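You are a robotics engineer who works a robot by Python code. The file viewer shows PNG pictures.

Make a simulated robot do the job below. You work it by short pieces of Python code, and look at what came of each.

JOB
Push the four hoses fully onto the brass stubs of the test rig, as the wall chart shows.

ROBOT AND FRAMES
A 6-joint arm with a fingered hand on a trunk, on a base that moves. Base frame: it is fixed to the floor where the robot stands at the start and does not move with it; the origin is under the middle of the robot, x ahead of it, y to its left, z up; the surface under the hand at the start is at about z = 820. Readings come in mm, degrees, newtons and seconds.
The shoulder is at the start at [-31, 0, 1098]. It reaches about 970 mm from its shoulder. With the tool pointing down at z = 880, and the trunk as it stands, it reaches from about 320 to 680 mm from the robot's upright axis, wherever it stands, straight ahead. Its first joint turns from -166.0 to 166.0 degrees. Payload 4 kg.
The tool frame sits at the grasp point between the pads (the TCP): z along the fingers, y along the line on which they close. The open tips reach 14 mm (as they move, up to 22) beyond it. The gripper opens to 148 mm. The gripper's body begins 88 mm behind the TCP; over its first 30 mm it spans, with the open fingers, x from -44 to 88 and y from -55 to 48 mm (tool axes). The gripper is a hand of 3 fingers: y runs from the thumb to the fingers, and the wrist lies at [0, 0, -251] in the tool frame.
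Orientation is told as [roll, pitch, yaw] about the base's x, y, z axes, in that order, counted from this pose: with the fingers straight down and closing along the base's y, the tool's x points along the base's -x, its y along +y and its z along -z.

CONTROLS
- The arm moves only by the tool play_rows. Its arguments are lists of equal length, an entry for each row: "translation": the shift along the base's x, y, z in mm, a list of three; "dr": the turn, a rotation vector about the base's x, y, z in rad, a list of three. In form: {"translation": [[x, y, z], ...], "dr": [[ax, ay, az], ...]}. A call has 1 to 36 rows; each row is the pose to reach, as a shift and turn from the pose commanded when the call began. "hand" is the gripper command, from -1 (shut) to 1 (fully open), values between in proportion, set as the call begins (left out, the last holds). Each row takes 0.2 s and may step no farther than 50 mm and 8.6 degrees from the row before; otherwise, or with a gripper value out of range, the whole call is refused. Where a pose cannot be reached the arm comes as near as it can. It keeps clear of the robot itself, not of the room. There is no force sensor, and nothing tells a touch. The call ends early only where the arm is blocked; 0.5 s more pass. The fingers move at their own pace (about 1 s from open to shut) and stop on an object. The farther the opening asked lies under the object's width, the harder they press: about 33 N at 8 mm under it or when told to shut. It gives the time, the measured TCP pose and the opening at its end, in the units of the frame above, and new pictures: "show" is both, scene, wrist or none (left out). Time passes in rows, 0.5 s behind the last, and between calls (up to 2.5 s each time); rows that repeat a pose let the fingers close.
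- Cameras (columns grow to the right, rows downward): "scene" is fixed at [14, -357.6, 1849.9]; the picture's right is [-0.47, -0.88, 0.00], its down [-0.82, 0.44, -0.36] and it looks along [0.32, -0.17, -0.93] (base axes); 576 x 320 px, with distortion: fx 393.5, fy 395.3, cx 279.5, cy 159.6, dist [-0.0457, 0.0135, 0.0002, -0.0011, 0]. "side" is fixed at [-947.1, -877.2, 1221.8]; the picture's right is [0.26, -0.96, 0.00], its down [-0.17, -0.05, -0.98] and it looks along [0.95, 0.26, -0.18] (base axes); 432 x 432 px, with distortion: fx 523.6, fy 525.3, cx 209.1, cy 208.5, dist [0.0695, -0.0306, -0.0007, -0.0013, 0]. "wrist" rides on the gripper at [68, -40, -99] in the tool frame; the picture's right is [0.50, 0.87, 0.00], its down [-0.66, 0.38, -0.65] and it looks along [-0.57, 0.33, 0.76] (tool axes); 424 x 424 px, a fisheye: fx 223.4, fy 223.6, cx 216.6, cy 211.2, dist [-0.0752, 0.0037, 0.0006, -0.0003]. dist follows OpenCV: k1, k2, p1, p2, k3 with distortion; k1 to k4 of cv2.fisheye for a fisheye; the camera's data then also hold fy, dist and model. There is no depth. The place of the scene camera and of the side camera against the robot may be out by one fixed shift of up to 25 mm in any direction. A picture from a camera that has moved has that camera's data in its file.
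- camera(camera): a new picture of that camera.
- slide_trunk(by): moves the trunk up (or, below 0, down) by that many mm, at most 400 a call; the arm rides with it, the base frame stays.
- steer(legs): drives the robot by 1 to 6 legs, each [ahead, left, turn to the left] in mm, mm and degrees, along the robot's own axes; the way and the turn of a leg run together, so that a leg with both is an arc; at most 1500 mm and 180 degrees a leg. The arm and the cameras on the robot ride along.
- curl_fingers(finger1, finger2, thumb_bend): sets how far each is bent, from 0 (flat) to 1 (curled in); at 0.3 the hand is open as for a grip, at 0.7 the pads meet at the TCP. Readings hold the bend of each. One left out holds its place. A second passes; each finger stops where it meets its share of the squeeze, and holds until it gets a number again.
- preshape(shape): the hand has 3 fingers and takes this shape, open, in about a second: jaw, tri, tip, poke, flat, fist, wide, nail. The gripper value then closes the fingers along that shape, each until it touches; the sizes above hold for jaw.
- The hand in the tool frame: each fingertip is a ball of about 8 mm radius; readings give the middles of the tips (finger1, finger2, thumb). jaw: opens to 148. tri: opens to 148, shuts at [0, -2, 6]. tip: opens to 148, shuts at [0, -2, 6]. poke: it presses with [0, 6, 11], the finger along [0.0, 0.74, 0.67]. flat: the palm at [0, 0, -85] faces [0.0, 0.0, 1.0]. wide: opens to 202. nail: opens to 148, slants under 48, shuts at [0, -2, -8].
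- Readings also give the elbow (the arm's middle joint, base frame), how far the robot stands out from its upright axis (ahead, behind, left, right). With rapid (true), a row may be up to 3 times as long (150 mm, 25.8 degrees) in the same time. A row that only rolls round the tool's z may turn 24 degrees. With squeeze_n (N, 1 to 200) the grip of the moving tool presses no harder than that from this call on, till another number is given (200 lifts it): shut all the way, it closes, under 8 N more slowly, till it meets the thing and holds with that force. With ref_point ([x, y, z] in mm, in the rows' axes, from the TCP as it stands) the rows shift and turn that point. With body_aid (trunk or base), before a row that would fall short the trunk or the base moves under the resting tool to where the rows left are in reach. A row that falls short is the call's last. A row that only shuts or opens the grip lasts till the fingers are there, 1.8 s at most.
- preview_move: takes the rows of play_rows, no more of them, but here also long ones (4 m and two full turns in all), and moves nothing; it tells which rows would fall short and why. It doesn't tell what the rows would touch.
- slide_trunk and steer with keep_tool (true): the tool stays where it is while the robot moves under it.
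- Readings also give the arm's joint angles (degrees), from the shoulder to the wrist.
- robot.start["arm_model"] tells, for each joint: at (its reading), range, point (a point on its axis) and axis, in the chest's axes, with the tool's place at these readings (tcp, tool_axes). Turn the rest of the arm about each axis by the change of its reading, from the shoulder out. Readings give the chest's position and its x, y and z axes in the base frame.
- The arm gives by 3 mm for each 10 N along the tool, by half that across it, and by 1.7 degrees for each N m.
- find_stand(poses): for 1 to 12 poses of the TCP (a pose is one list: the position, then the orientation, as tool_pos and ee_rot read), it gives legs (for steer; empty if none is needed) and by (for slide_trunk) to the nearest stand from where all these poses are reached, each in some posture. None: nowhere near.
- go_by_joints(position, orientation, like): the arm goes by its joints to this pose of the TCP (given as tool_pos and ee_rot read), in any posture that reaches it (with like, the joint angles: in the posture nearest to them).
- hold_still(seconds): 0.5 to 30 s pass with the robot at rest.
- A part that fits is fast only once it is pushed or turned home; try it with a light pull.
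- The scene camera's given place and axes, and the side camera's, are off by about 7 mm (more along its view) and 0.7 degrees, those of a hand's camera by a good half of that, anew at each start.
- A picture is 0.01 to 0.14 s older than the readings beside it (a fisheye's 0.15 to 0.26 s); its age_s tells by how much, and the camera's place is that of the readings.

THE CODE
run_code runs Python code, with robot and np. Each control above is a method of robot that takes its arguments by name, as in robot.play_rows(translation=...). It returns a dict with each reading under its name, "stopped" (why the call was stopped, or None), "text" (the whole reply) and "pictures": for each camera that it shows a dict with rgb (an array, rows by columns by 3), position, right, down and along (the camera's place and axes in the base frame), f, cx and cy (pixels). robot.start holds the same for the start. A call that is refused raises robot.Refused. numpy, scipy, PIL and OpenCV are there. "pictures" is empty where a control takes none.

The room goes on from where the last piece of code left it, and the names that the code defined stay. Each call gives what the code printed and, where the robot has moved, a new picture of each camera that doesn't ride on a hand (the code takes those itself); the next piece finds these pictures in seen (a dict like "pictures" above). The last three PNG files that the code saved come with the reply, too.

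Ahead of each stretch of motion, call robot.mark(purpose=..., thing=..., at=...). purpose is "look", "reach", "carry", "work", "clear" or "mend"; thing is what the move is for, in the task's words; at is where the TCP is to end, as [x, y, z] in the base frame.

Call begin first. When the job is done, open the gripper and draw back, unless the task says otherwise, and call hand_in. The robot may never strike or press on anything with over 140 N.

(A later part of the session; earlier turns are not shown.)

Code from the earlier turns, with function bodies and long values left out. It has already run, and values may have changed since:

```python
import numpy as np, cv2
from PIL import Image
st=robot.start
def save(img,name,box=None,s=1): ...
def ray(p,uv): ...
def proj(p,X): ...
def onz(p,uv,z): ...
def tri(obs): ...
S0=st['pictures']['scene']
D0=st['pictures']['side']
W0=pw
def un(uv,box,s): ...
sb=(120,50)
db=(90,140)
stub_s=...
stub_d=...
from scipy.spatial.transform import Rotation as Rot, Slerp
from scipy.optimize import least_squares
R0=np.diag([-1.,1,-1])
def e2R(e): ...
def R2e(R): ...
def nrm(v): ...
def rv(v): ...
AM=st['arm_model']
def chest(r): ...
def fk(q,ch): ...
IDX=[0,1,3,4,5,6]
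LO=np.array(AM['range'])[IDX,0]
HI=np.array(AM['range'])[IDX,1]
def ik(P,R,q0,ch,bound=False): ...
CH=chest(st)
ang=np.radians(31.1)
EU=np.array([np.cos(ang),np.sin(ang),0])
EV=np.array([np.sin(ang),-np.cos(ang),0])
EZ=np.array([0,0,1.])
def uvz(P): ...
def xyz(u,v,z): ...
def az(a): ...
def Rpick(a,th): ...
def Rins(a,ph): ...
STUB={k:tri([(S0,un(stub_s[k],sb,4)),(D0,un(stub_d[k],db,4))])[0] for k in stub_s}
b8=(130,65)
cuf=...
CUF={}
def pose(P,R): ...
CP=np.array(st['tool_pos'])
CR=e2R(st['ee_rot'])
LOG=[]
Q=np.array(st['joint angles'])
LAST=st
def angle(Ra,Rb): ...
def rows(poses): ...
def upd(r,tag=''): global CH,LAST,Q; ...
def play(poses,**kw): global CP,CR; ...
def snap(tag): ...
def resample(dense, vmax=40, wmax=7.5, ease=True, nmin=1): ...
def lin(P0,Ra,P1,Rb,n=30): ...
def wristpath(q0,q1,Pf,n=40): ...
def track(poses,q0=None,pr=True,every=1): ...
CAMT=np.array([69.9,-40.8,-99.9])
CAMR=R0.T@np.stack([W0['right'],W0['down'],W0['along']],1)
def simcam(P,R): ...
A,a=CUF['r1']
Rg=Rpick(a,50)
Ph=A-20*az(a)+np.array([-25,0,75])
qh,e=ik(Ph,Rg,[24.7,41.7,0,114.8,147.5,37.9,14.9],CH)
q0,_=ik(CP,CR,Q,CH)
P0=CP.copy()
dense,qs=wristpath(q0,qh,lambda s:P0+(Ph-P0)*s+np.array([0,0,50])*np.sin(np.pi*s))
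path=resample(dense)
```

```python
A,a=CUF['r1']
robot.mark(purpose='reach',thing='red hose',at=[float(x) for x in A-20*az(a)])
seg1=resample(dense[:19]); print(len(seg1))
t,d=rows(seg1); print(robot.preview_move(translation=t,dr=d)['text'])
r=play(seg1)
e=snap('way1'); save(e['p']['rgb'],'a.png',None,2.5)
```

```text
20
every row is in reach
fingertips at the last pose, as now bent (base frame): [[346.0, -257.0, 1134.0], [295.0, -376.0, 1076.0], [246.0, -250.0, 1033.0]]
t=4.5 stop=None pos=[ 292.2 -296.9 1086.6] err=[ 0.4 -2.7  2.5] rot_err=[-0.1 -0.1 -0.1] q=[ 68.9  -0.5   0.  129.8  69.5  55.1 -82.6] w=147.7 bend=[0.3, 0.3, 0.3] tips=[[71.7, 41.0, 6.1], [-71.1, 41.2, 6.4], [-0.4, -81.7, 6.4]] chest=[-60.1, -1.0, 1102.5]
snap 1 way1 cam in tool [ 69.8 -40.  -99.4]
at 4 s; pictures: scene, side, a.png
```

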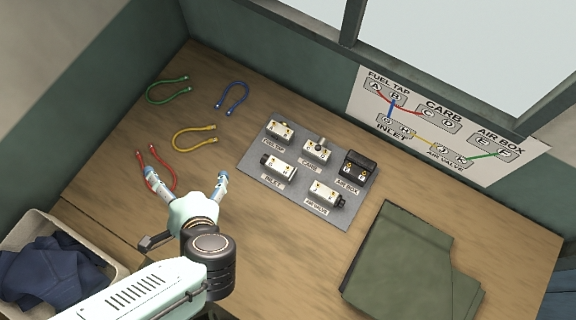

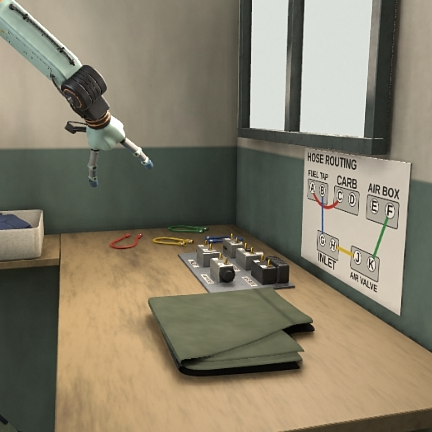

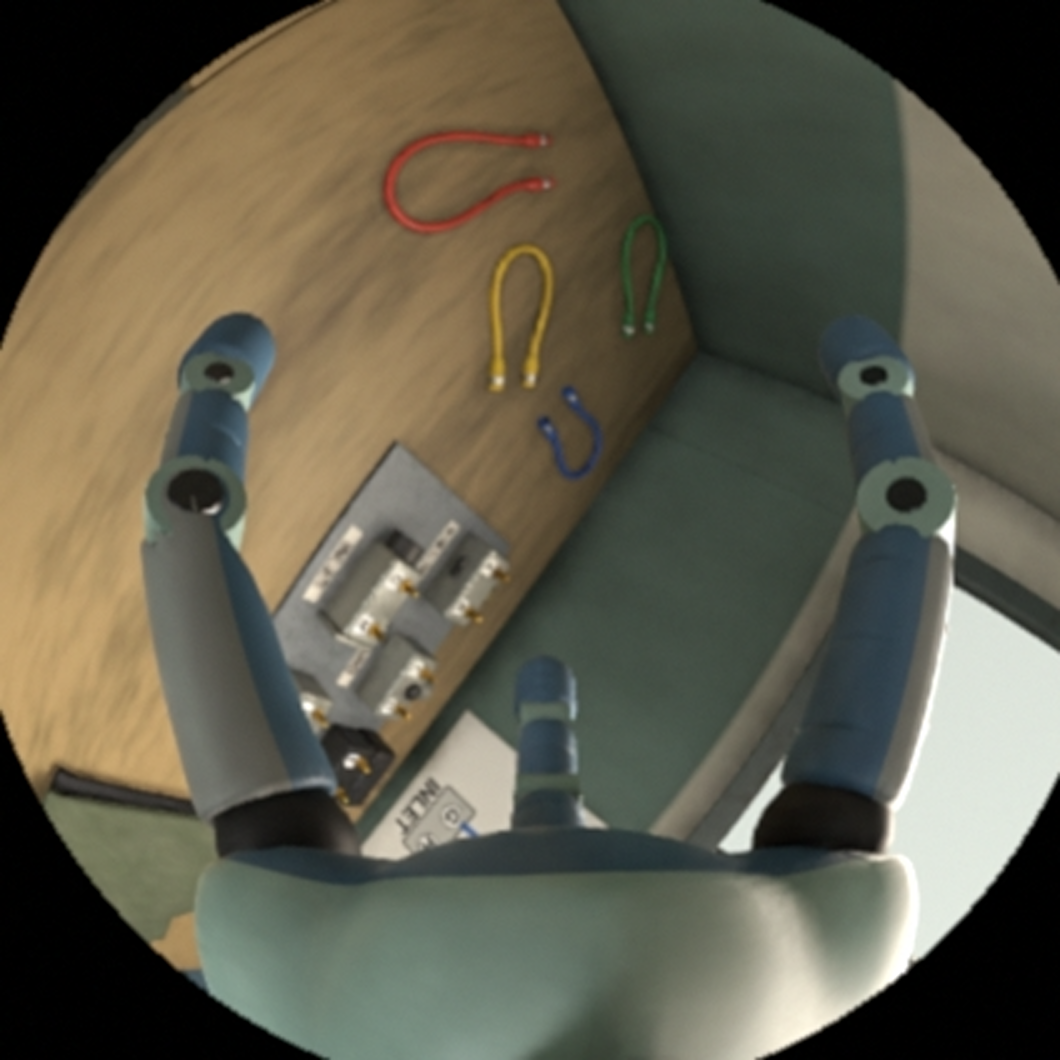

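```python
def hv(w): return float(np.clip(2*w/148-1,-1,1))
seg2=resample(dense[18:]); print(len(seg2))
t,d=rows(seg2); print(robot.preview_move(translation=t,dr=d)['text'])
r=play(seg2,hand=hv(34))
e=snap('hover r1'); save(e['p']['rgb'],'a.png',None,2.5)
def cams():
    return robot.camera(camera='scene')['pictures']['scene'],robot.camera(camera='side')['pictures']['side']
Sx,Dx=cams(); e['S']=Sx; e['D']=Dx
def crop(p,X,half,name,s=None,marks=None):
    c=proj(p,X); h,w=p['rgb'].shape[:2]
    x0=int(np.clip(round(c[0])-half,0,w-2*half)); y0=int(np.clip(round(c[1])-half,0,h-2*half))
    s=s or max(1,int(1000/(2*half)))
    img=cv2.resize(p['rgb'][y0:y0+2*half,x0:x0+2*half],None,fx=s,fy=s,interpolation=cv2.INTER_CUBIC).copy()
    if marks is not None:
        for m in marks:
            u=(proj(p,m)-[x0,y0]+.5)*s-.5
            cv2.drawMarker(img,(int(round(u[0])),int(round(u[1]))),(255,0,255),cv2.MARKER_CROSS,10,1)
    Image.fromarray(img).save(name); print(name,'box',(x0,y0),'s',s)
    return (x0,y0),s
def tipsW(e): return e['MP']+e['tips']@e['MR'].T
crop(Sx,e['MP']-40*e['MR'][:,2],50,'b.png',marks=tipsW(e)); crop(Dx,e['MP']-40*e['MR'][:,2],60,'c.png',marks=tipsW(e))
```

```text
22
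every row is in reach
fingertips at the last pose, as now bent (base frame): [[508.0, -268.0, 868.0], [514.0, -126.0, 868.0], [590.0, -200.0, 962.0]]
t=9.2 stop=None pos=[ 534.5 -198.1  902.1] err=[ 1.3 -0.8  0.1] rot_err=[-0.2  0.1 -0.1] q=[ 26.9  29.6   0.  121.3 140.   33.8  21.7] w=34.2 bend=[0.61, 0.61, 0.61] tips=[[21.9, 12.2, 6.4], [-22.2, 11.6, 6.7], [0.0, -25.2, 6.6]] chest=[-60.0, -1.0, 1102.5]
snap 2 hover r1 cam in tool [ 68.1 -39.5 -99.8]
b.png box (82, 109) s 10
c.png box (60, 151) s 8
at 9 s; pictures: scene, side, a.png, b.png, c.png
```

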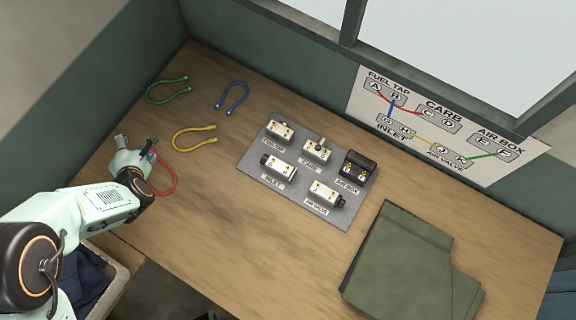

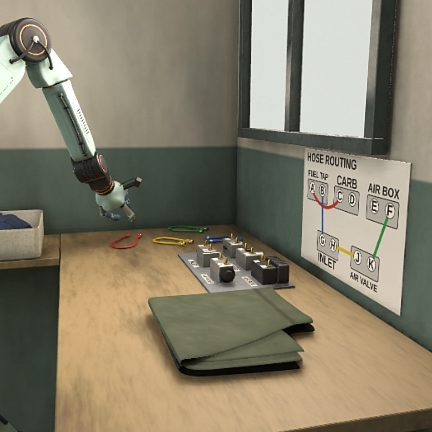

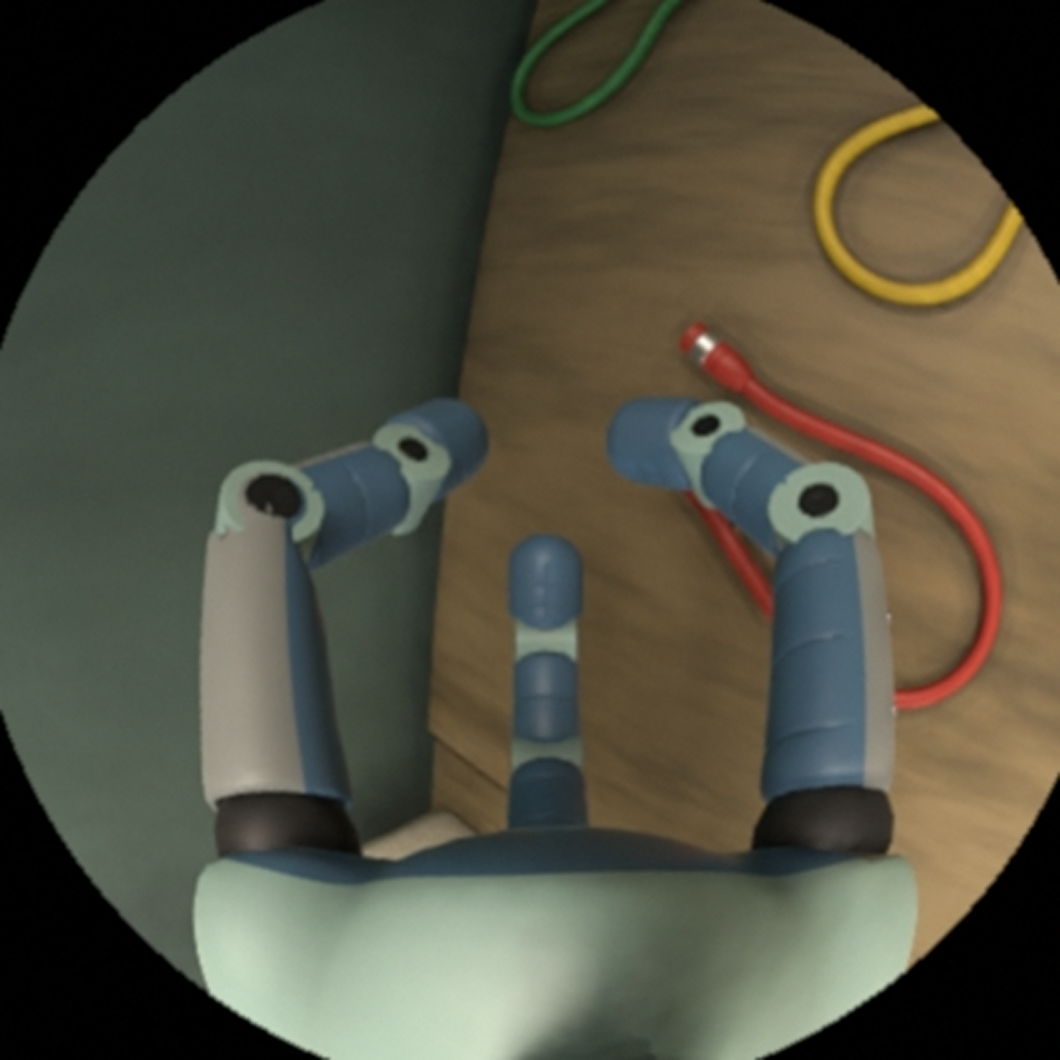

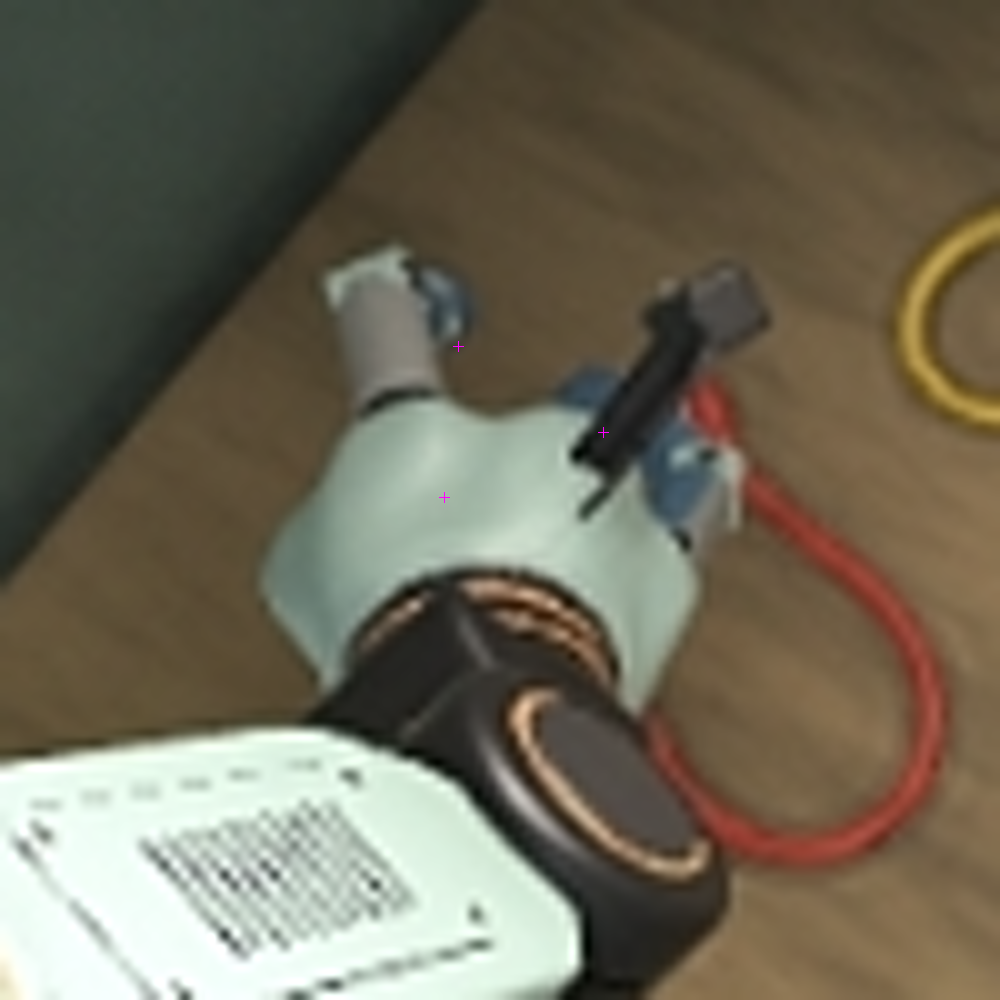

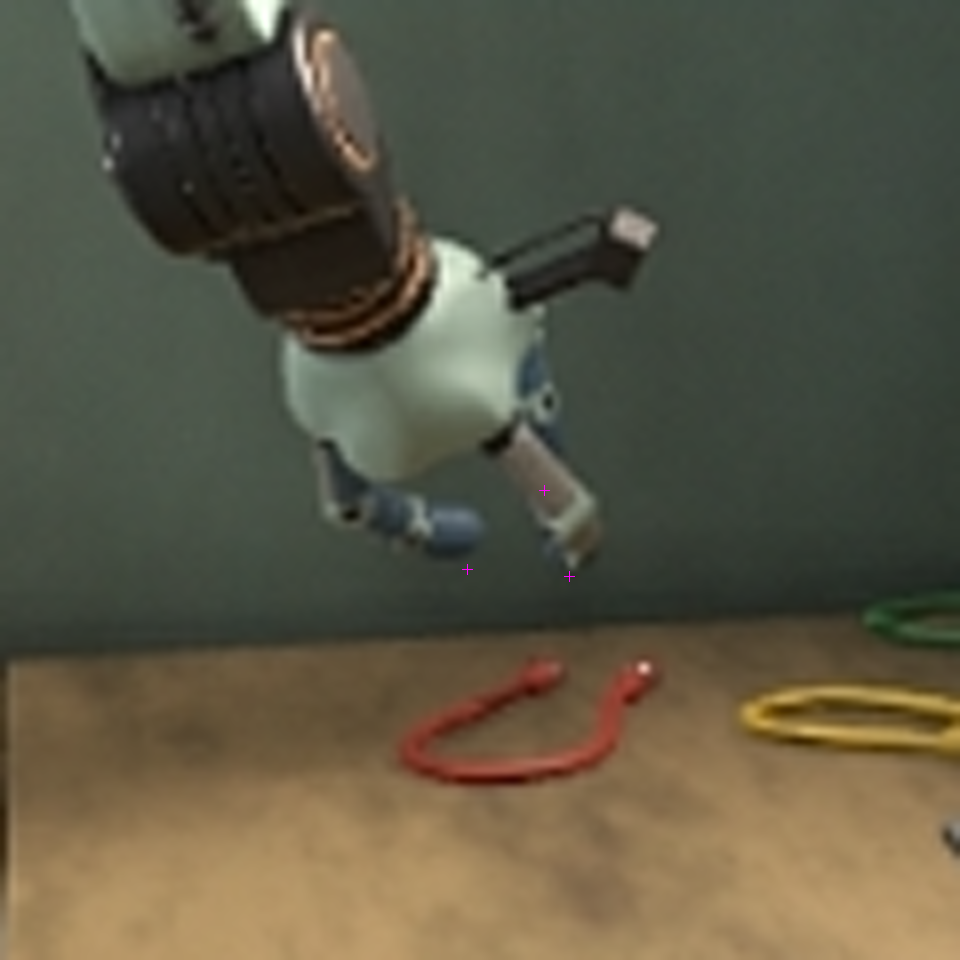

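```python
for e in LOG:
    P,R,_=fk(e['q'],e['ch']); p=e['p']; Rc=np.stack([p['right'],p['down'],p['along']],1)
    print(e['tag'],'fk-cmd',P-e['CP'],'meas-cmd',e['MP']-e['CP'],'cam in fk',R.T@(p['position']-P),'cam in cmd',e['CR'].T@(p['position']-e['CP']))
    print('   rot', np.round(np.degrees(Rot.from_matrix(e['MR'].T@Rc@CAMR.T).as_rotvec()),2).tolist(),np.round(np.degrees(Rot.from_matrix(e['CR'].T@Rc@CAMR.T).as_rotvec()),2).tolist(), 'tcp from cam',p['position']-Rc@CAMR.T@np.array([68.4,-39.5,-99.2])-e['CP'])
def toolcam(t=None,R=None):
    p=dict(W0); p['position']=np.array(CAMT if t is None else t); p['right'],p['down'],p['along']=(CAMR if R is None else R).T; return p
def ball(p,C,r,n=40):
    d=C-p['position']; L=np.linalg.norm(d); d=d/L; a=nrm(np.cross(d,[.3,.5,.8])); b=np.cross(d,a)
    t=np.linspace(0,2*np.pi,n); rr=r*np.sqrt(1-(r/L)**2)
    return C-d*r*r/L+rr*(np.outer(np.cos(t),a)+np.outer(np.sin(t),b))
def view(img,box,s,name,p=None,curves=(),pts=(),grid=0,gam=1.0):
    x0,y0,x1,y1=box
    im=img[y0:y1,x0:x1]
    if gam!=1: im=(255*(im/255.)**gam).astype(np.uint8)
    im=cv2.resize(im,None,fx=s,fy=s,interpolation=cv2.INTER_CUBIC).copy()
    f=lambda X:((proj(p,X)-[x0,y0]+.5)*s-.5)
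    cols=[(255,0,255),(0,255,255),(255,255,0),(0,255,0)]
    for i,c in enumerate(curves):
        col=cols[0]
        if isinstance(c,tuple): c,col=c[0],cols[c[1]]
        cv2.polylines(im,[np.round(f(c)*16).astype(np.int32)],False,col,1,cv2.LINE_AA,4)
    for X in pts:
        u=f(np.array(X)); cv2.drawMarker(im,(int(round(u[0])),int(round(u[1]))),(0,255,255),cv2.MARKER_CROSS,9,1)
    if name: Image.fromarray(im).save(name)
    return im
tc=toolcam([68.4,-39.5,-99.2])
e=LOG[2]; view(e['p']['rgb'],(80,120,360,320),5,'a.png',tc,[ball(tc,t,8) for t in e['tips']],e['tips'],gam=.7)
e=LOG[1]; view(e['p']['rgb'],(50,110,390,320),4,'b.png',tc,[ball(tc,t,8) for t in e['tips']],e['tips'],gam=.7)
```

```text
start fk-cmd [ 0.7 -1.2  0.9] meas-cmd [0. 0. 0.] cam in fk [ 70.5 -39.5 -99. ] cam in cmd [ 69.9 -40.8 -99.9]
   rot [-0.0, 0.0, -0.0] [-0.0, 0.0, -0.0] tcp from cam [-1.5 -1.3  0.7]
way1 fk-cmd [ 0.6 -2.9  2.6] meas-cmd [ 0.4 -2.7  2.5] cam in fk [ 69.9 -40.2 -99.4] cam in cmd [  68.7  -37.1 -100.8]
   rot [-0.0, 0.08, -0.05] [-0.17, 0.08, -0.04] tcp from cam [ 0.7 -1.2  2.9]
hover r1 fk-cmd [ 1.1 -1.6 -0.3] meas-cmd [ 1.3 -0.8  0.1] cam in fk [  67.1  -39.9 -100. ] cam in cmd [ 68.4 -40.7 -99. ]
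   rot [0.1, 0.02, -0.02] [-0.0, 0.21, -0.12] tcp from cam [ 1.  -0.5  0.5]
at 9 s; pictures: a.png, b.png
```

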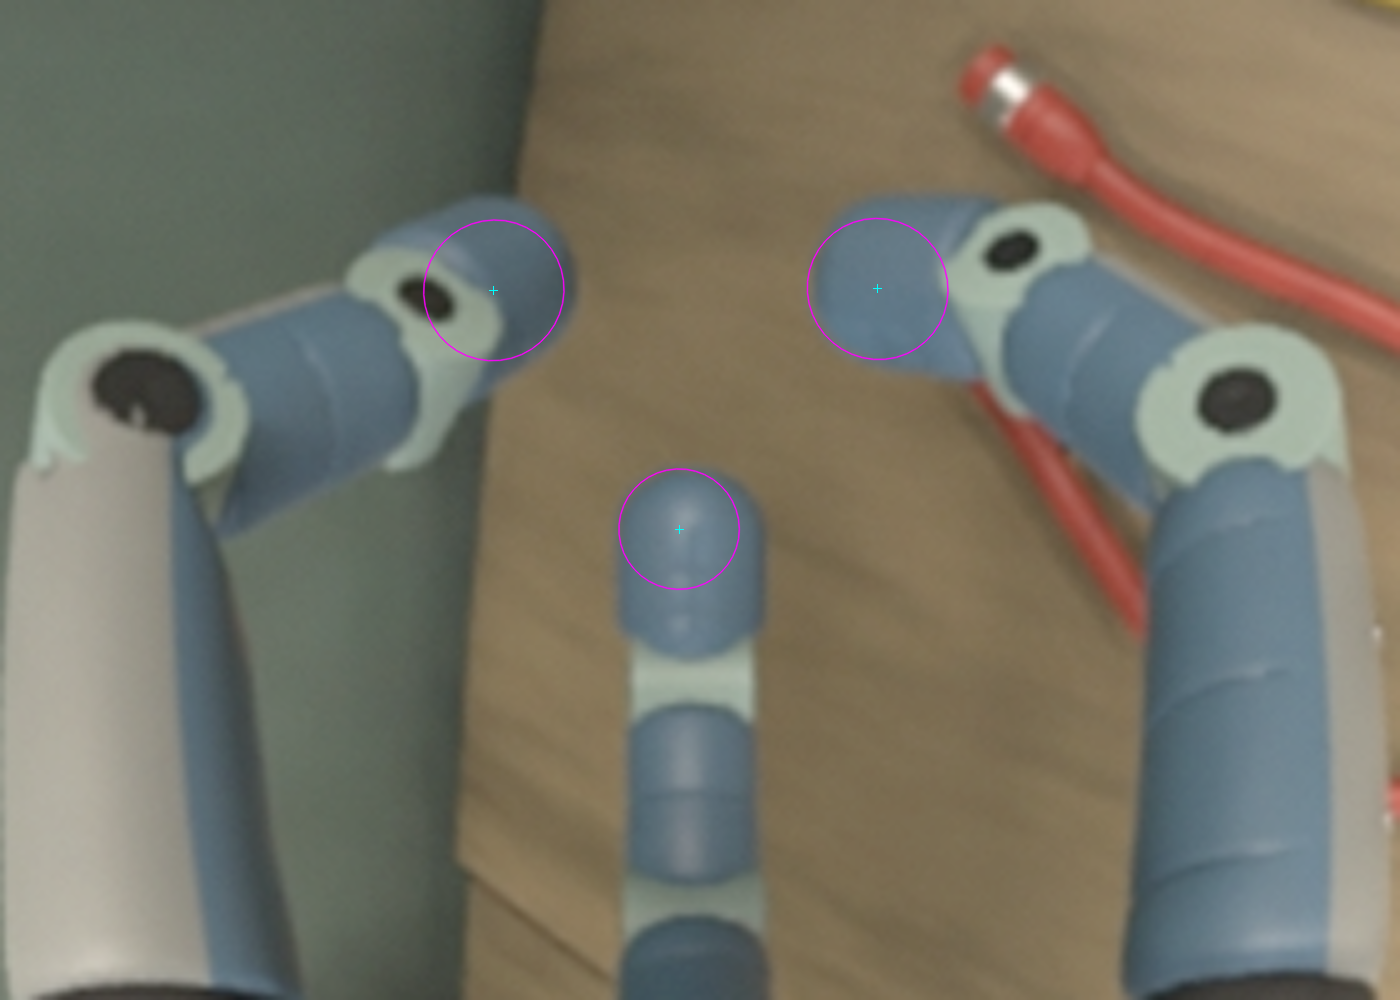

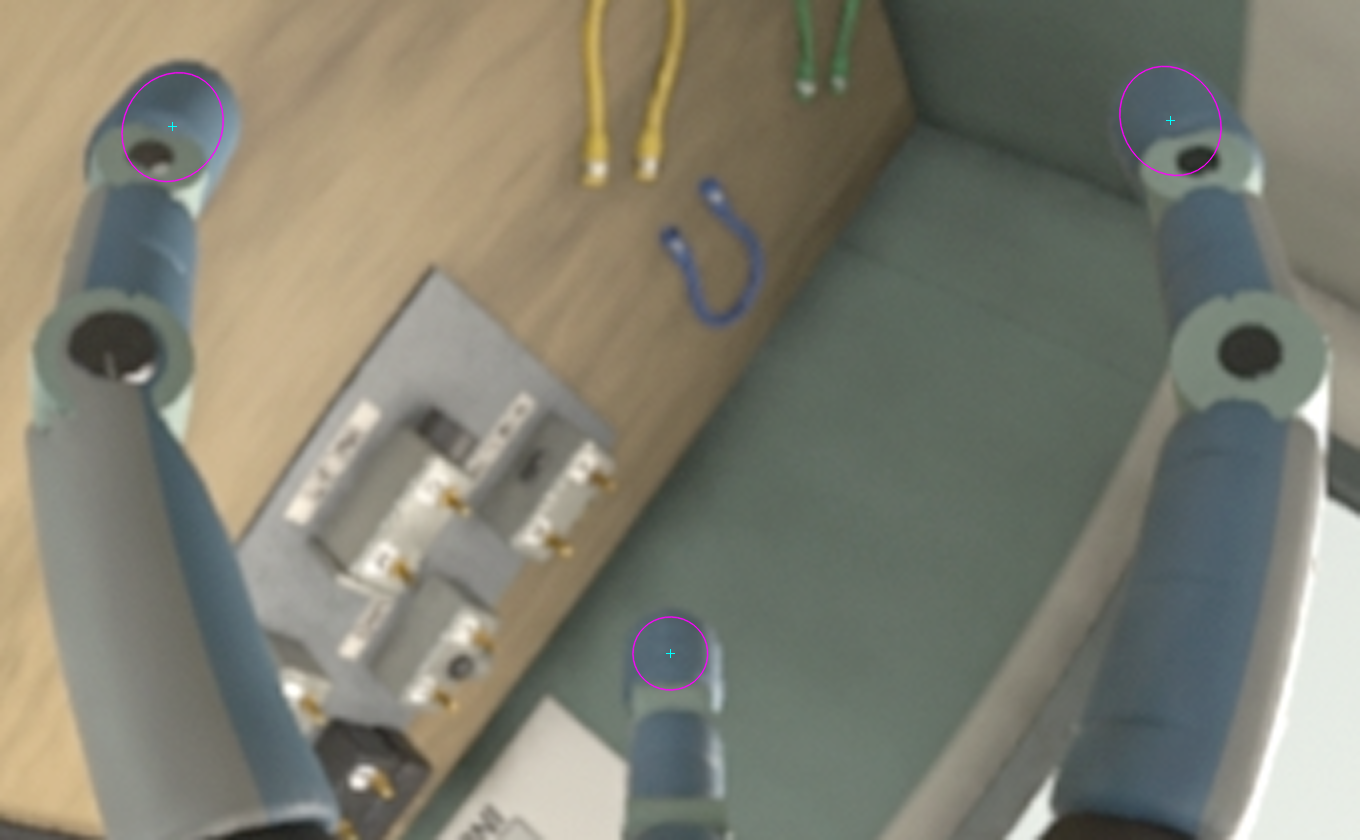

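```python
def onplane(p,uv,n,dd):
    d=ray(p,uv); o=np.array(p['position']); return o+d*(dd-o@n)/(d@n)
n1=np.array([.5,-.866,0]); r1=np.array([.866,.5,0])
for nm,uv in [('DIP',(1012,250)),('PIP',(1238,400))]:
    for off in (9.5,11):
        X=onplane(tc,un(uv,(80,120),5),n1,off); print('closed f1',nm,off,round(X@r1,1),round(X[2],1))
for nm,uv in [('DIP',(427,298)),('PIP',(146,391))]:
    for off in (9.5,11):
        X=onplane(tc,un(uv,(80,120),5),np.array([1.,0,0]),off); print('closed th',nm,off,round(-X[1],1),round(X[2],1))
for nm,uv in [('DIP',(1197,160)),('PIP',(1250,351))]:
    X=onplane(tc,un(uv,(50,110),4),n1,10); print('open f1',nm,round(X@r1,1),round(X[2],1))
view(LOG[0]['p']['rgb'],(30,55,150,205),8,'a.png',gam=.8)
view(LOG[1]['p']['rgb'],(105,165,225,325),7,'b.png',gam=.8)
im1=view(LOG[0]['p']['rgb'],(95,215,215,280),9,None,gam=.8)
im2=view(LOG[1]['p']['rgb'],(170,40,290,180),9,None,gam=.8)
Image.fromarray(np.vstack([im1,im2])).save('c.png')
```

```text
closed f1 DIP 9.5 40.7 -11.2
closed f1 DIP 11 40.7 -13.5
closed f1 PIP 9.5 52.1 -41.1
closed f1 PIP 11 51.8 -42.6
closed th DIP 9.5 33.1 -14.0
closed th DIP 11 33.3 -16.2
closed th PIP 9.5 51.7 -39.7
closed th PIP 11 51.4 -41.2
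open f1 DIP 74.8 -18.7
open f1 PIP 64.5 -47.9
at 9 s; pictures: a.png, b.png, c.png
```

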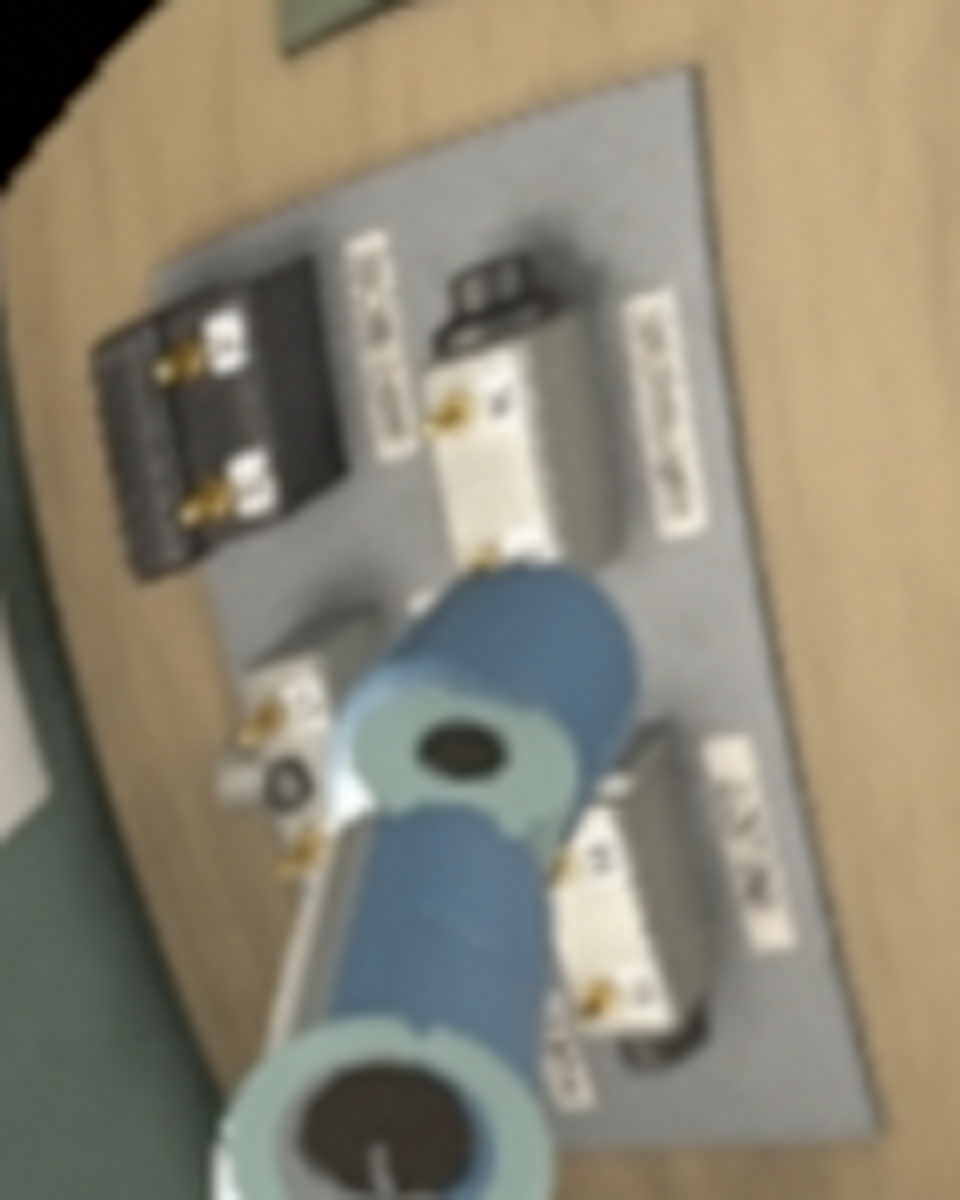

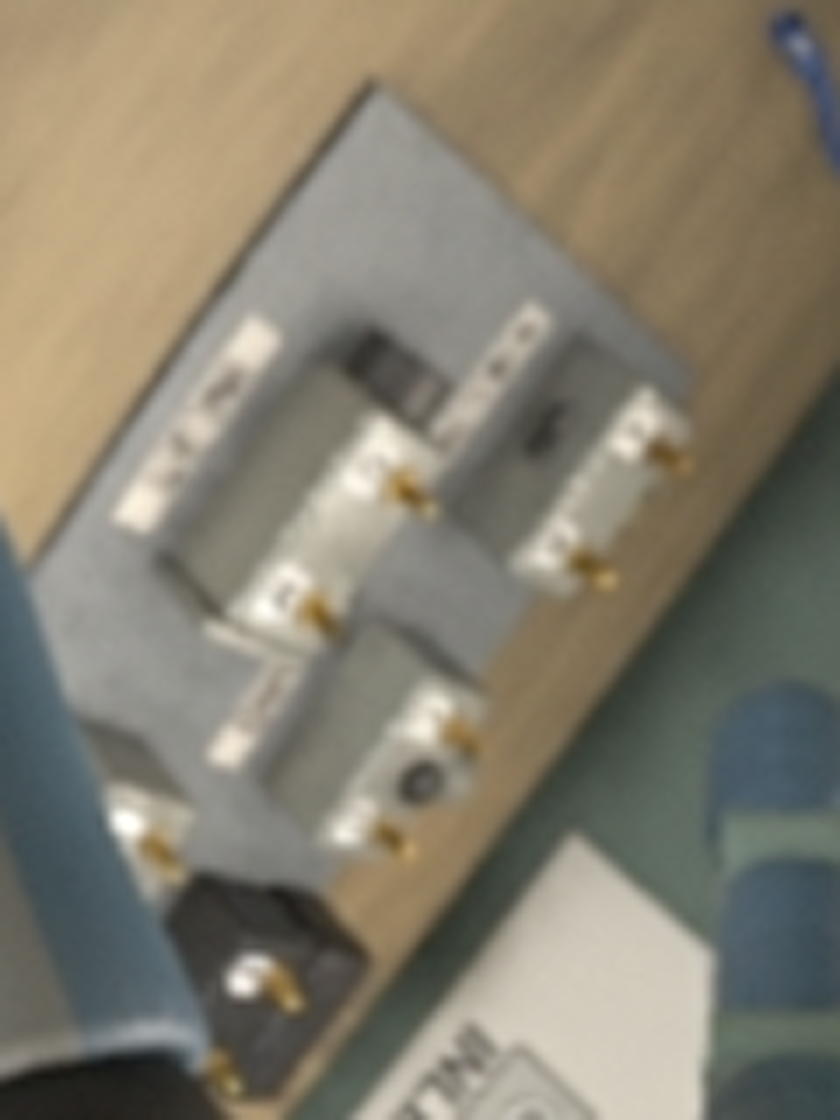

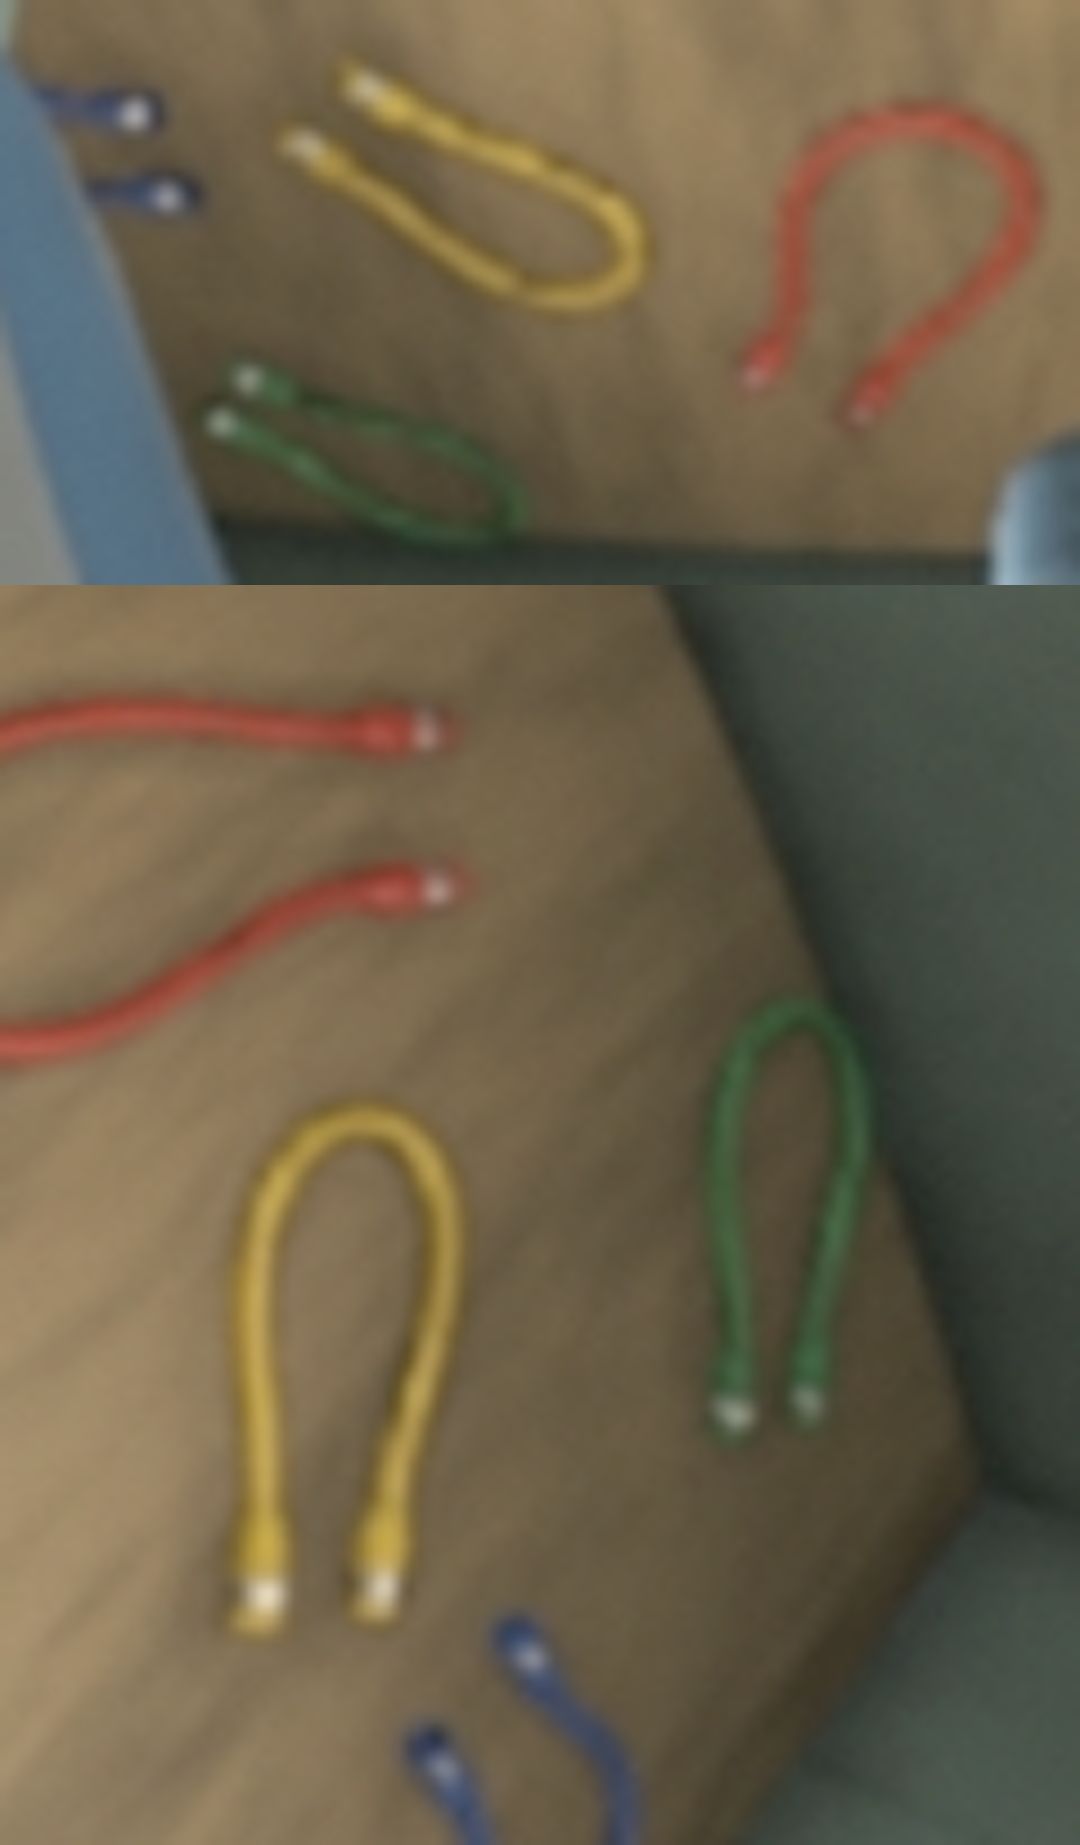

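```python
OBS=[]  # (cam, name, uv, sigma)
def add(cam,box,s,d,sig=0.5):
    for k,v in d.items(): OBS.append((cam,k,un(v,box,s),sig))
add(0,(30,55),8,dict(F=(163,372),E=(188,515),K=(432,422),D=(250,735),C=(288,868),G=(585,1008),pl4=(693,67),pl1=(878,1133),pl3=(152,278)),.6)
add(1,(105,165),7,dict(A=(686,465),B=(610,579),C=(475,750),D=(406,848),E=(293,1003),F=(233,1086),G=(430,506),H=(333,627),J=(175,872),pl1=(377,82),pl2=(697,383)),.6)
add(0,(95,215),9,dict(b2=(134,114),b1=(166,197),y2=(365,90),y1=(303,147),g2=(248,379),g1=(219,423),r2=(755,374),r1=(860,412)),.6)
add(1,(170,40),9,{k:(v[0],v[1]-585) for k,v in dict(r1=(425,731),r2=(436,889),y2=(262,1594),y1=(381,1588),g2=(733,1411),g1=(806,1400),b1=(530,1657),b2=(441,1768)).items()},.6)
add(2,(80,120),5,dict(r2=(1005,97)),1.)
add('S',(130,65),8,dict(g1=(447,100),g2=(476,188),b1=(699,327),b2=(791,381),y1=(664,495),y2=(680,598),r1=(60,704),r2=(168,650)),.4)
add('S',(230,105),8,dict(A=(352,146),B=(464,207),C=(647,306),D=(764,371),E=(955,476),F=(1077,541),G=(346,437),H=(461,499),J=(703,639),K=(826,704),pl1=(50,497),pl2=(357,56),pl3=(1200,515),pl4=(928,1020)),.3)
add('D',(100,215),7,dict(A=(922,130),B=(958,158),C=(1021,198),D=(1064,227),E=(1138,278),F=(1184,312),G=(742,177),H=(774,201),J=(844,266),K=(884,298),pl1=(546,276),pl3=(1362,497)),.3)
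add('D',(60,151),8,dict(r2=(642,672),r1=(549,672)),.8)
def movecam(p,dx):
    q=dict(p); q['position']=np.array(p['position'])+dx[:3]; Rm=rv(np.radians(dx[3:]))
    for k in ('right','down','along'): q[k]=Rm@p[k]
    return q
CAMT0=np.array([68.4,-39.5,-99.2])
def toolpose(e):
    p=e['p']; Rc=np.stack([p['right'],p['down'],p['along']],1); U,_,Vt=np.linalg.svd(Rc@CAMR.T); R1=U@Vt
    P1=p['position']-R1@CAMT0
    Pf,Rf,_=fk(e['q'],e['ch'])
    R=Rot.from_matrix([R1,e['MR']]).mean().as_matrix()
    return (P1+e['MP']+Pf)/3,R
def wcam(P,R,tcx):
    q=dict(tcx); q['position']=P+R@tcx['position']
    for k in ('right','down','along'): q[k]=R@tcx[k]
    return q
TC0=toolcam(CAMT0)
FIX=[]  # (cam, world point, uv, sigma)
e=LOG[2]; P,R=toolpose(e)
FIX.append(('D',P+R@e['tips'][1],un((462,531),(60,151),8),.7))
FIX.append(('S',P+R@e['tips'][0],un((590,400),(82,109),10),.9))
FIX.append(('S',P+R@e['tips'][2],un((445,305),(82,109),10),.9))
view(D0['rgb'],(60,110,170,160),10,'a.png',D0,[ball(D0,t,8) for t in tipsW(LOG[0])])
def BA(verbose=True):
    names=sorted({o[1] for o in OBS}); ws=sorted({o[0] for o in OBS if not isinstance(o[0],str)})
    TP={i:toolpose(LOG[i]) for i in ws}
    def cams_(x):
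        tcx=movecam(TC0,x[:6]); C={'S':movecam(S0,x[6:12]),'D':movecam(D0,x[12:18])}
        for j,i in enumerate(ws):
            d=x[18+6*j:24+6*j]; C[i]=wcam(TP[i][0]+d[:3],rv(np.radians(d[3:]))@TP[i][1],tcx)
        return tcx,C
    n0=18+6*len(ws); x0=np.zeros(n0+3*len(names)); _,C=cams_(x0)
    for j,k in enumerate(names): x0[n0+3*j:n0+3*j+3]=PT[k] if k in PT else tri([(C[o[0]],o[2]) for o in OBS if o[1]==k])[0]
    def f(x):
        tcx,C=cams_(x); X=dict(zip(names,x[n0:].reshape(-1,3))); r=[]
        for c,k,uv,sg in OBS: r+=list((proj(C[c],X[k])-uv)/sg)
        for c,Xw,uv,sg in FIX: r+=list((proj(C[c],Xw)-uv)/sg)
        for Xt,uv,sg in TFIX: r+=list((proj(tcx,Xt)-uv)/np.array(sg))
        r+=list(x[:3]/3)+list(x[3:6]/.4)+list(x[6:9]/14)+list(x[9:12]/.6)+list(x[12:15]/14)+list(x[15:18]/.6)
        for j in range(len(ws)): r+=list(x[18+6*j:21+6*j]/.6)+list(x[21+6*j:24+6*j]/.1)
        for grp,sg in ((list('ABCDEFGHJK'),.2),([k for k in names if k[0] in 'rgby' and len(k)==2],.6),(['pl1','pl2','pl3','pl4'],.3)):
            z=np.array([X[k][2] for k in grp]); r+=list((z-z.mean())/sg)
        return np.array(r)
    s=least_squares(f,x0,loss='soft_l1'); tcx,C=cams_(s.x); X=dict(zip(names,s.x[n0:].reshape(-1,3)))
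    if verbose:
        print('cost',s.cost,'n',len(s.fun)); print('wrist',np.round(s.x[:6],2).tolist(),'scene',s.x[6:12],'side',s.x[12:18])
        for k in names: print(k,X[k],uvz(X[k]),[(o[0],np.round(proj(C[o[0]],X[k])-o[2],1).tolist()) for o in OBS if o[1]==k])
        print([np.round(proj(C[c],Xw)-uv,1).tolist() for c,Xw,uv,sg in FIX],[np.round(proj(tcx,Xt)-uv,1).tolist() for Xt,uv,sg in TFIX])
    return tcx,C,X
PT={}
def ideal(r,i,z=6.4): a=np.radians([30,150,-90][i]); return np.array([r*np.cos(a),r*np.sin(a),z])
TFIX=[(ideal(25.1,1,6.6),un((691,533),(80,120),5),(.5,1.)),(ideal(82,1),un((674,652),(50,110),4),(.5,1.)),
      (ideal(25.1,0),un((886,283),(80,120),5),(1.,1.)),(ideal(25.1,2,6.6),un((498,278),(80,120),5),(1.,1.)),
      (ideal(82.4,0,6.1),un((1169,122),(50,110),4),(1.,1.)),(ideal(81.7,2),un((179,122),(50,110),4),(1.,1.))]
TC,CC,PT=BA()
```

```text
cost 39.47601663379311 n 222
wrist [-0.16, -1.64, -1.26, -0.19, -0.06, -0.38] scene [ 11.8  -6.4 -14.1   0.3   0.6   0.3] side [ -2.5  -4.6 -15.8  -0.    0.1   0. ]
A [ 441.  -564.3  877.1] [ 86.1 711.  877.1] [(1, [-0.6, 0.2]), ('S', [-0.1, -0.2]), ('D', [0.0, 0.2])]
B [ 403.3 -587.3  877.1] [ 42.  711.2 877.1] [(1, [-1.2, -0.1]), ('S', [-0.0, -0.1]), ('D', [0.0, -0.2])]
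C [ 343.5 -624.   877.1] [-28.2 711.8 877.1] [(0, [0.5, 0.0]), (1, [0.4, 0.2]), ('S', [0.1, -0.0]), ('D', [-0.1, 0.1])]
D [ 306.1 -646.9  877.1] [-72.  712.  877.1] [(0, [-0.0, 0.1]), (1, [-0.1, 0.7]), ('S', [0.0, -0.2]), ('D', [-0.2, 0.1])]
E [ 245.5 -683.8  877.1] [-143.   712.4  877.1] [(0, [0.5, -0.4]), (1, [0.5, 0.1]), ('S', [0.2, -0.2]), ('D', [-0.2, 0.0])]
F [ 207.9 -706.2  877.1] [-186.7  712.1  877.1] [(0, [0.3, -0.2]), (1, [0.4, 0.2]), ('S', [-0.1, 0.0]), ('D', [0.1, 0.1])]
G [ 349.4 -515.2  877.1] [ 33.1 621.7 877.1] [(0, [0.1, 1.5]), (1, [-1.1, 0.2]), ('S', [0.1, -0.2]), ('D', [-0.1, -0.0])]
H [ 313.1 -537.7  877.1] [ -9.6 622.1 877.1] [(1, [0.5, 0.6]), ('S', [-0.0, -0.0]), ('D', [-0.1, 0.3])]
J [ 235.8 -583.9  877.1] [-99.7 621.8 877.1] [(1, [-0.4, -0.3]), ('S', [0.1, -0.1]), ('D', [-0.0, -0.1])]
K [ 198.6 -607.3  877.1] [-143.6  622.6  877.1] [(0, [-0.1, 0.9]), ('S', [0.0, 0.2]), ('D', [0.1, 0.0])]
b1 [ 587.4 -456.7  825.9] [267.1 694.5 825.9] [(0, [0.3, 0.1]), (1, [0.2, -0.2]), ('S', [0.3, 0.0])]
b2 [ 552.  -476.6  825.9] [226.4 693.2 825.9] [(0, [-0.0, 0.1]), (1, [0.3, -0.4]), ('S', [0.3, 0.1])]
g1 [ 717.9 -412.4  825.8] [401.7 724.  825.8] [(0, [0.1, 0.1]), (1, [0.5, 0.0]), ('S', [0.1, 0.1])]
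g2 [ 678.3 -407.2  825.9] [370.5 699.1 825.9] [(0, [0.1, 0.1]), (1, [0.3, 0.0]), ('S', [0.1, 0.1])]
pl1 [ 394.3 -423.   820.3] [119.2 565.9 820.3] [(0, [0.0, 0.1]), (1, [0.2, -0.0]), ('S', [-0.1, 0.7]), ('D', [0.5, -0.1])]
pl2 [ 495.8 -594.7  820.4] [117.4 765.3 820.4] [(1, [-0.4, -0.9]), ('S', [0.1, -0.1])]
pl3 [ 207.4 -766.8  820.4] [-218.5  763.7  820.4] [(0, [0.1, -0.5]), ('S', [-0.8, 0.2]), ('D', [0.6, -0.2])]
pl4 [ 103.2 -597.4  820.4] [-220.2  564.9  820.4] [(0, [-0.4, -0.5]), ('S', [-0.1, 0.0])]
r1 [ 559.3 -199.4  825.9] [375.9 459.6 825.9] [(0, [-0.1, 0.1]), (1, [-0.5, -0.2]), ('S', [-0.0, -0.1]), ('D', [-0.0, -0.4])]
r2 [ 560.6 -239.1  826. ] [356.5 494.3 826. ] [(0, [0.1, 0.6]), (1, [-0.4, -1.0]), (2, [1.4, -1.4]), ('S', [-0.3, -0.0]), ('D', [0.1, 0.3])]
y1 [ 532.8 -417.5  825.9] [240.5 632.7 825.9] [(0, [-0.2, 0.1]), (1, [0.0, -0.2]), ('S', [0.1, 0.1])]
y2 [ 494.4 -405.9  826. ] [213.7 602.9 826. ] [(0, [-0.4, -0.0]), (1, [-0.1, -0.2]), ('S', [-0.0, 0.0])]
[[-0.1, -0.9], [-0.3, 0.7], [-0.6, 1.5]] [[-0.1, -1.8], [-1.0, -1.2], [-0.5, 1.0], [1.0, 1.5], [0.0, 0.7], [0.6, -0.6]]
at 9 s; pictures: a.png
```

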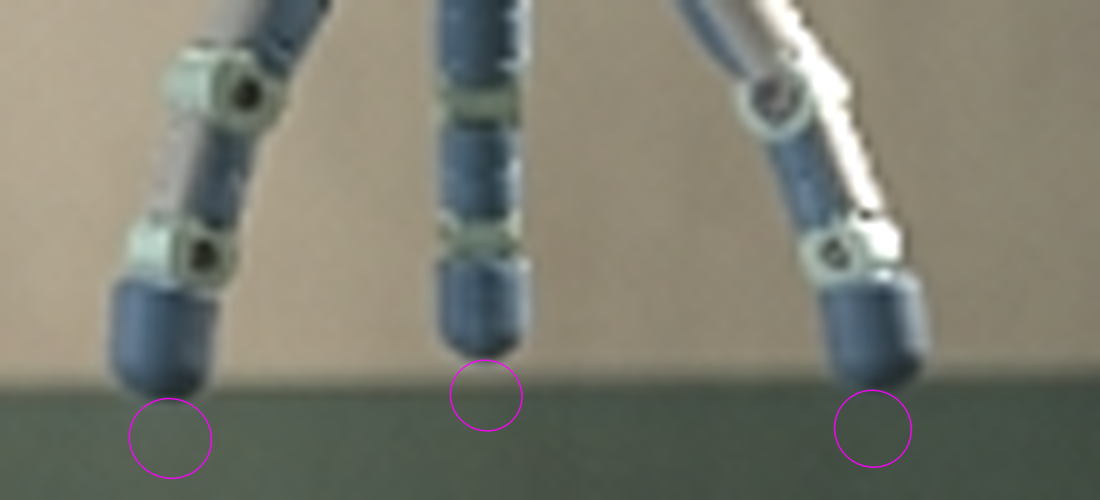

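```python
P,R=toolpose(LOG[0])
for i,uv in [(0,(162,361)),(1,(483,322)),(2,(874,354))]:
    FIX.append(('D',P+R@LOG[0]['tips'][i],un(uv,(60,110),10),.4))
TC,CC,PT=BA(False)
for k in ['A','C','r1','r2','pl1']: print(k,PT[k])
def ring(C,ax,r,n=36):
    a=nrm(np.cross(ax,[.3,.5,.8])); b=np.cross(ax,a); t=np.linspace(0,2*np.pi,n)
    return C+r*(np.outer(np.cos(t),a)+np.outer(np.sin(t),b))
CPROF=[(0,7),(5,7),(11,7),(22,7),(30,4.5)]
def cuffcurves(p,M,d,prof=None):
    # M mouth centre, d unit direction out of the mouth
    prof=prof or CPROF
    s=nrm(np.cross(d,M-10*d-p['position']))
    cs=[(ring(M-d*l,d,r),1) for l,r in (prof[0],prof[-2])]
    cs+=[np.array([M-d*l+sg*s*r for l,r in prof]) for sg in (1,-1)]
    return cs
c2=CC[2]
# hose centre line seen in the hover picture, compared with the other views
def redmask(img):
    f=img.astype(float); return (f[...,0]-f[...,1]*1.6)
pts2=[(750,386),(790,413),(850,441),(910,470),(960,510),(988,570),(992,620),(970,675),(925,699)]
for z in (816,820,824,828):
    X=onz(c2,[un(v,(0,0),2.5) for v in pts2],z)
    from scipy.ndimage import map_coordinates
    o=[]
    for c,img in ((CC[1],LOG[1]['p']['rgb']),(CC[0],LOG[0]['p']['rgb']),(CC['S'],S0['rgb'])):
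        u=proj(c,X); o.append(map_coordinates(redmask(img),[u[:,1],u[:,0]],order=1).mean())
    print(z,np.array(o))
M=onz(c2,un((983,68),(80,120),5),824); B=onz(c2,un((1100,175),(80,120),5),824); print(M,B,np.linalg.norm(M-B),np.degrees(np.arctan2(*(M-B)[1::-1])))
view(LOG[2]['p']['rgb'],(262,120,322,170),18,'a.png',c2,cuffcurves(c2,M,nrm(M-B)),gam=.8)
view(LOG[2]['p']['rgb'],(262,120,322,170),18,'b.png',gam=.8)
```

```text
A [ 439.5 -562.9  879.3]
C [ 342.4 -622.3  879.3]
r1 [ 557.4 -199.9  828.4]
r2 [ 558.9 -239.3  828.4]
pl1 [ 393.2 -422.2  822.7]
816 [-2.5 20.1 25.8]
820 [10.6 24.1 27.2]
824 [14.9 16.1 22.4]
828 [10.1  5.  12.2]
[ 568.2 -238.4  824. ] [ 539.5 -237.6  824. ] 28.758461525606425 -1.6042966832365209
at 9 s; pictures: a.png, b.png
```

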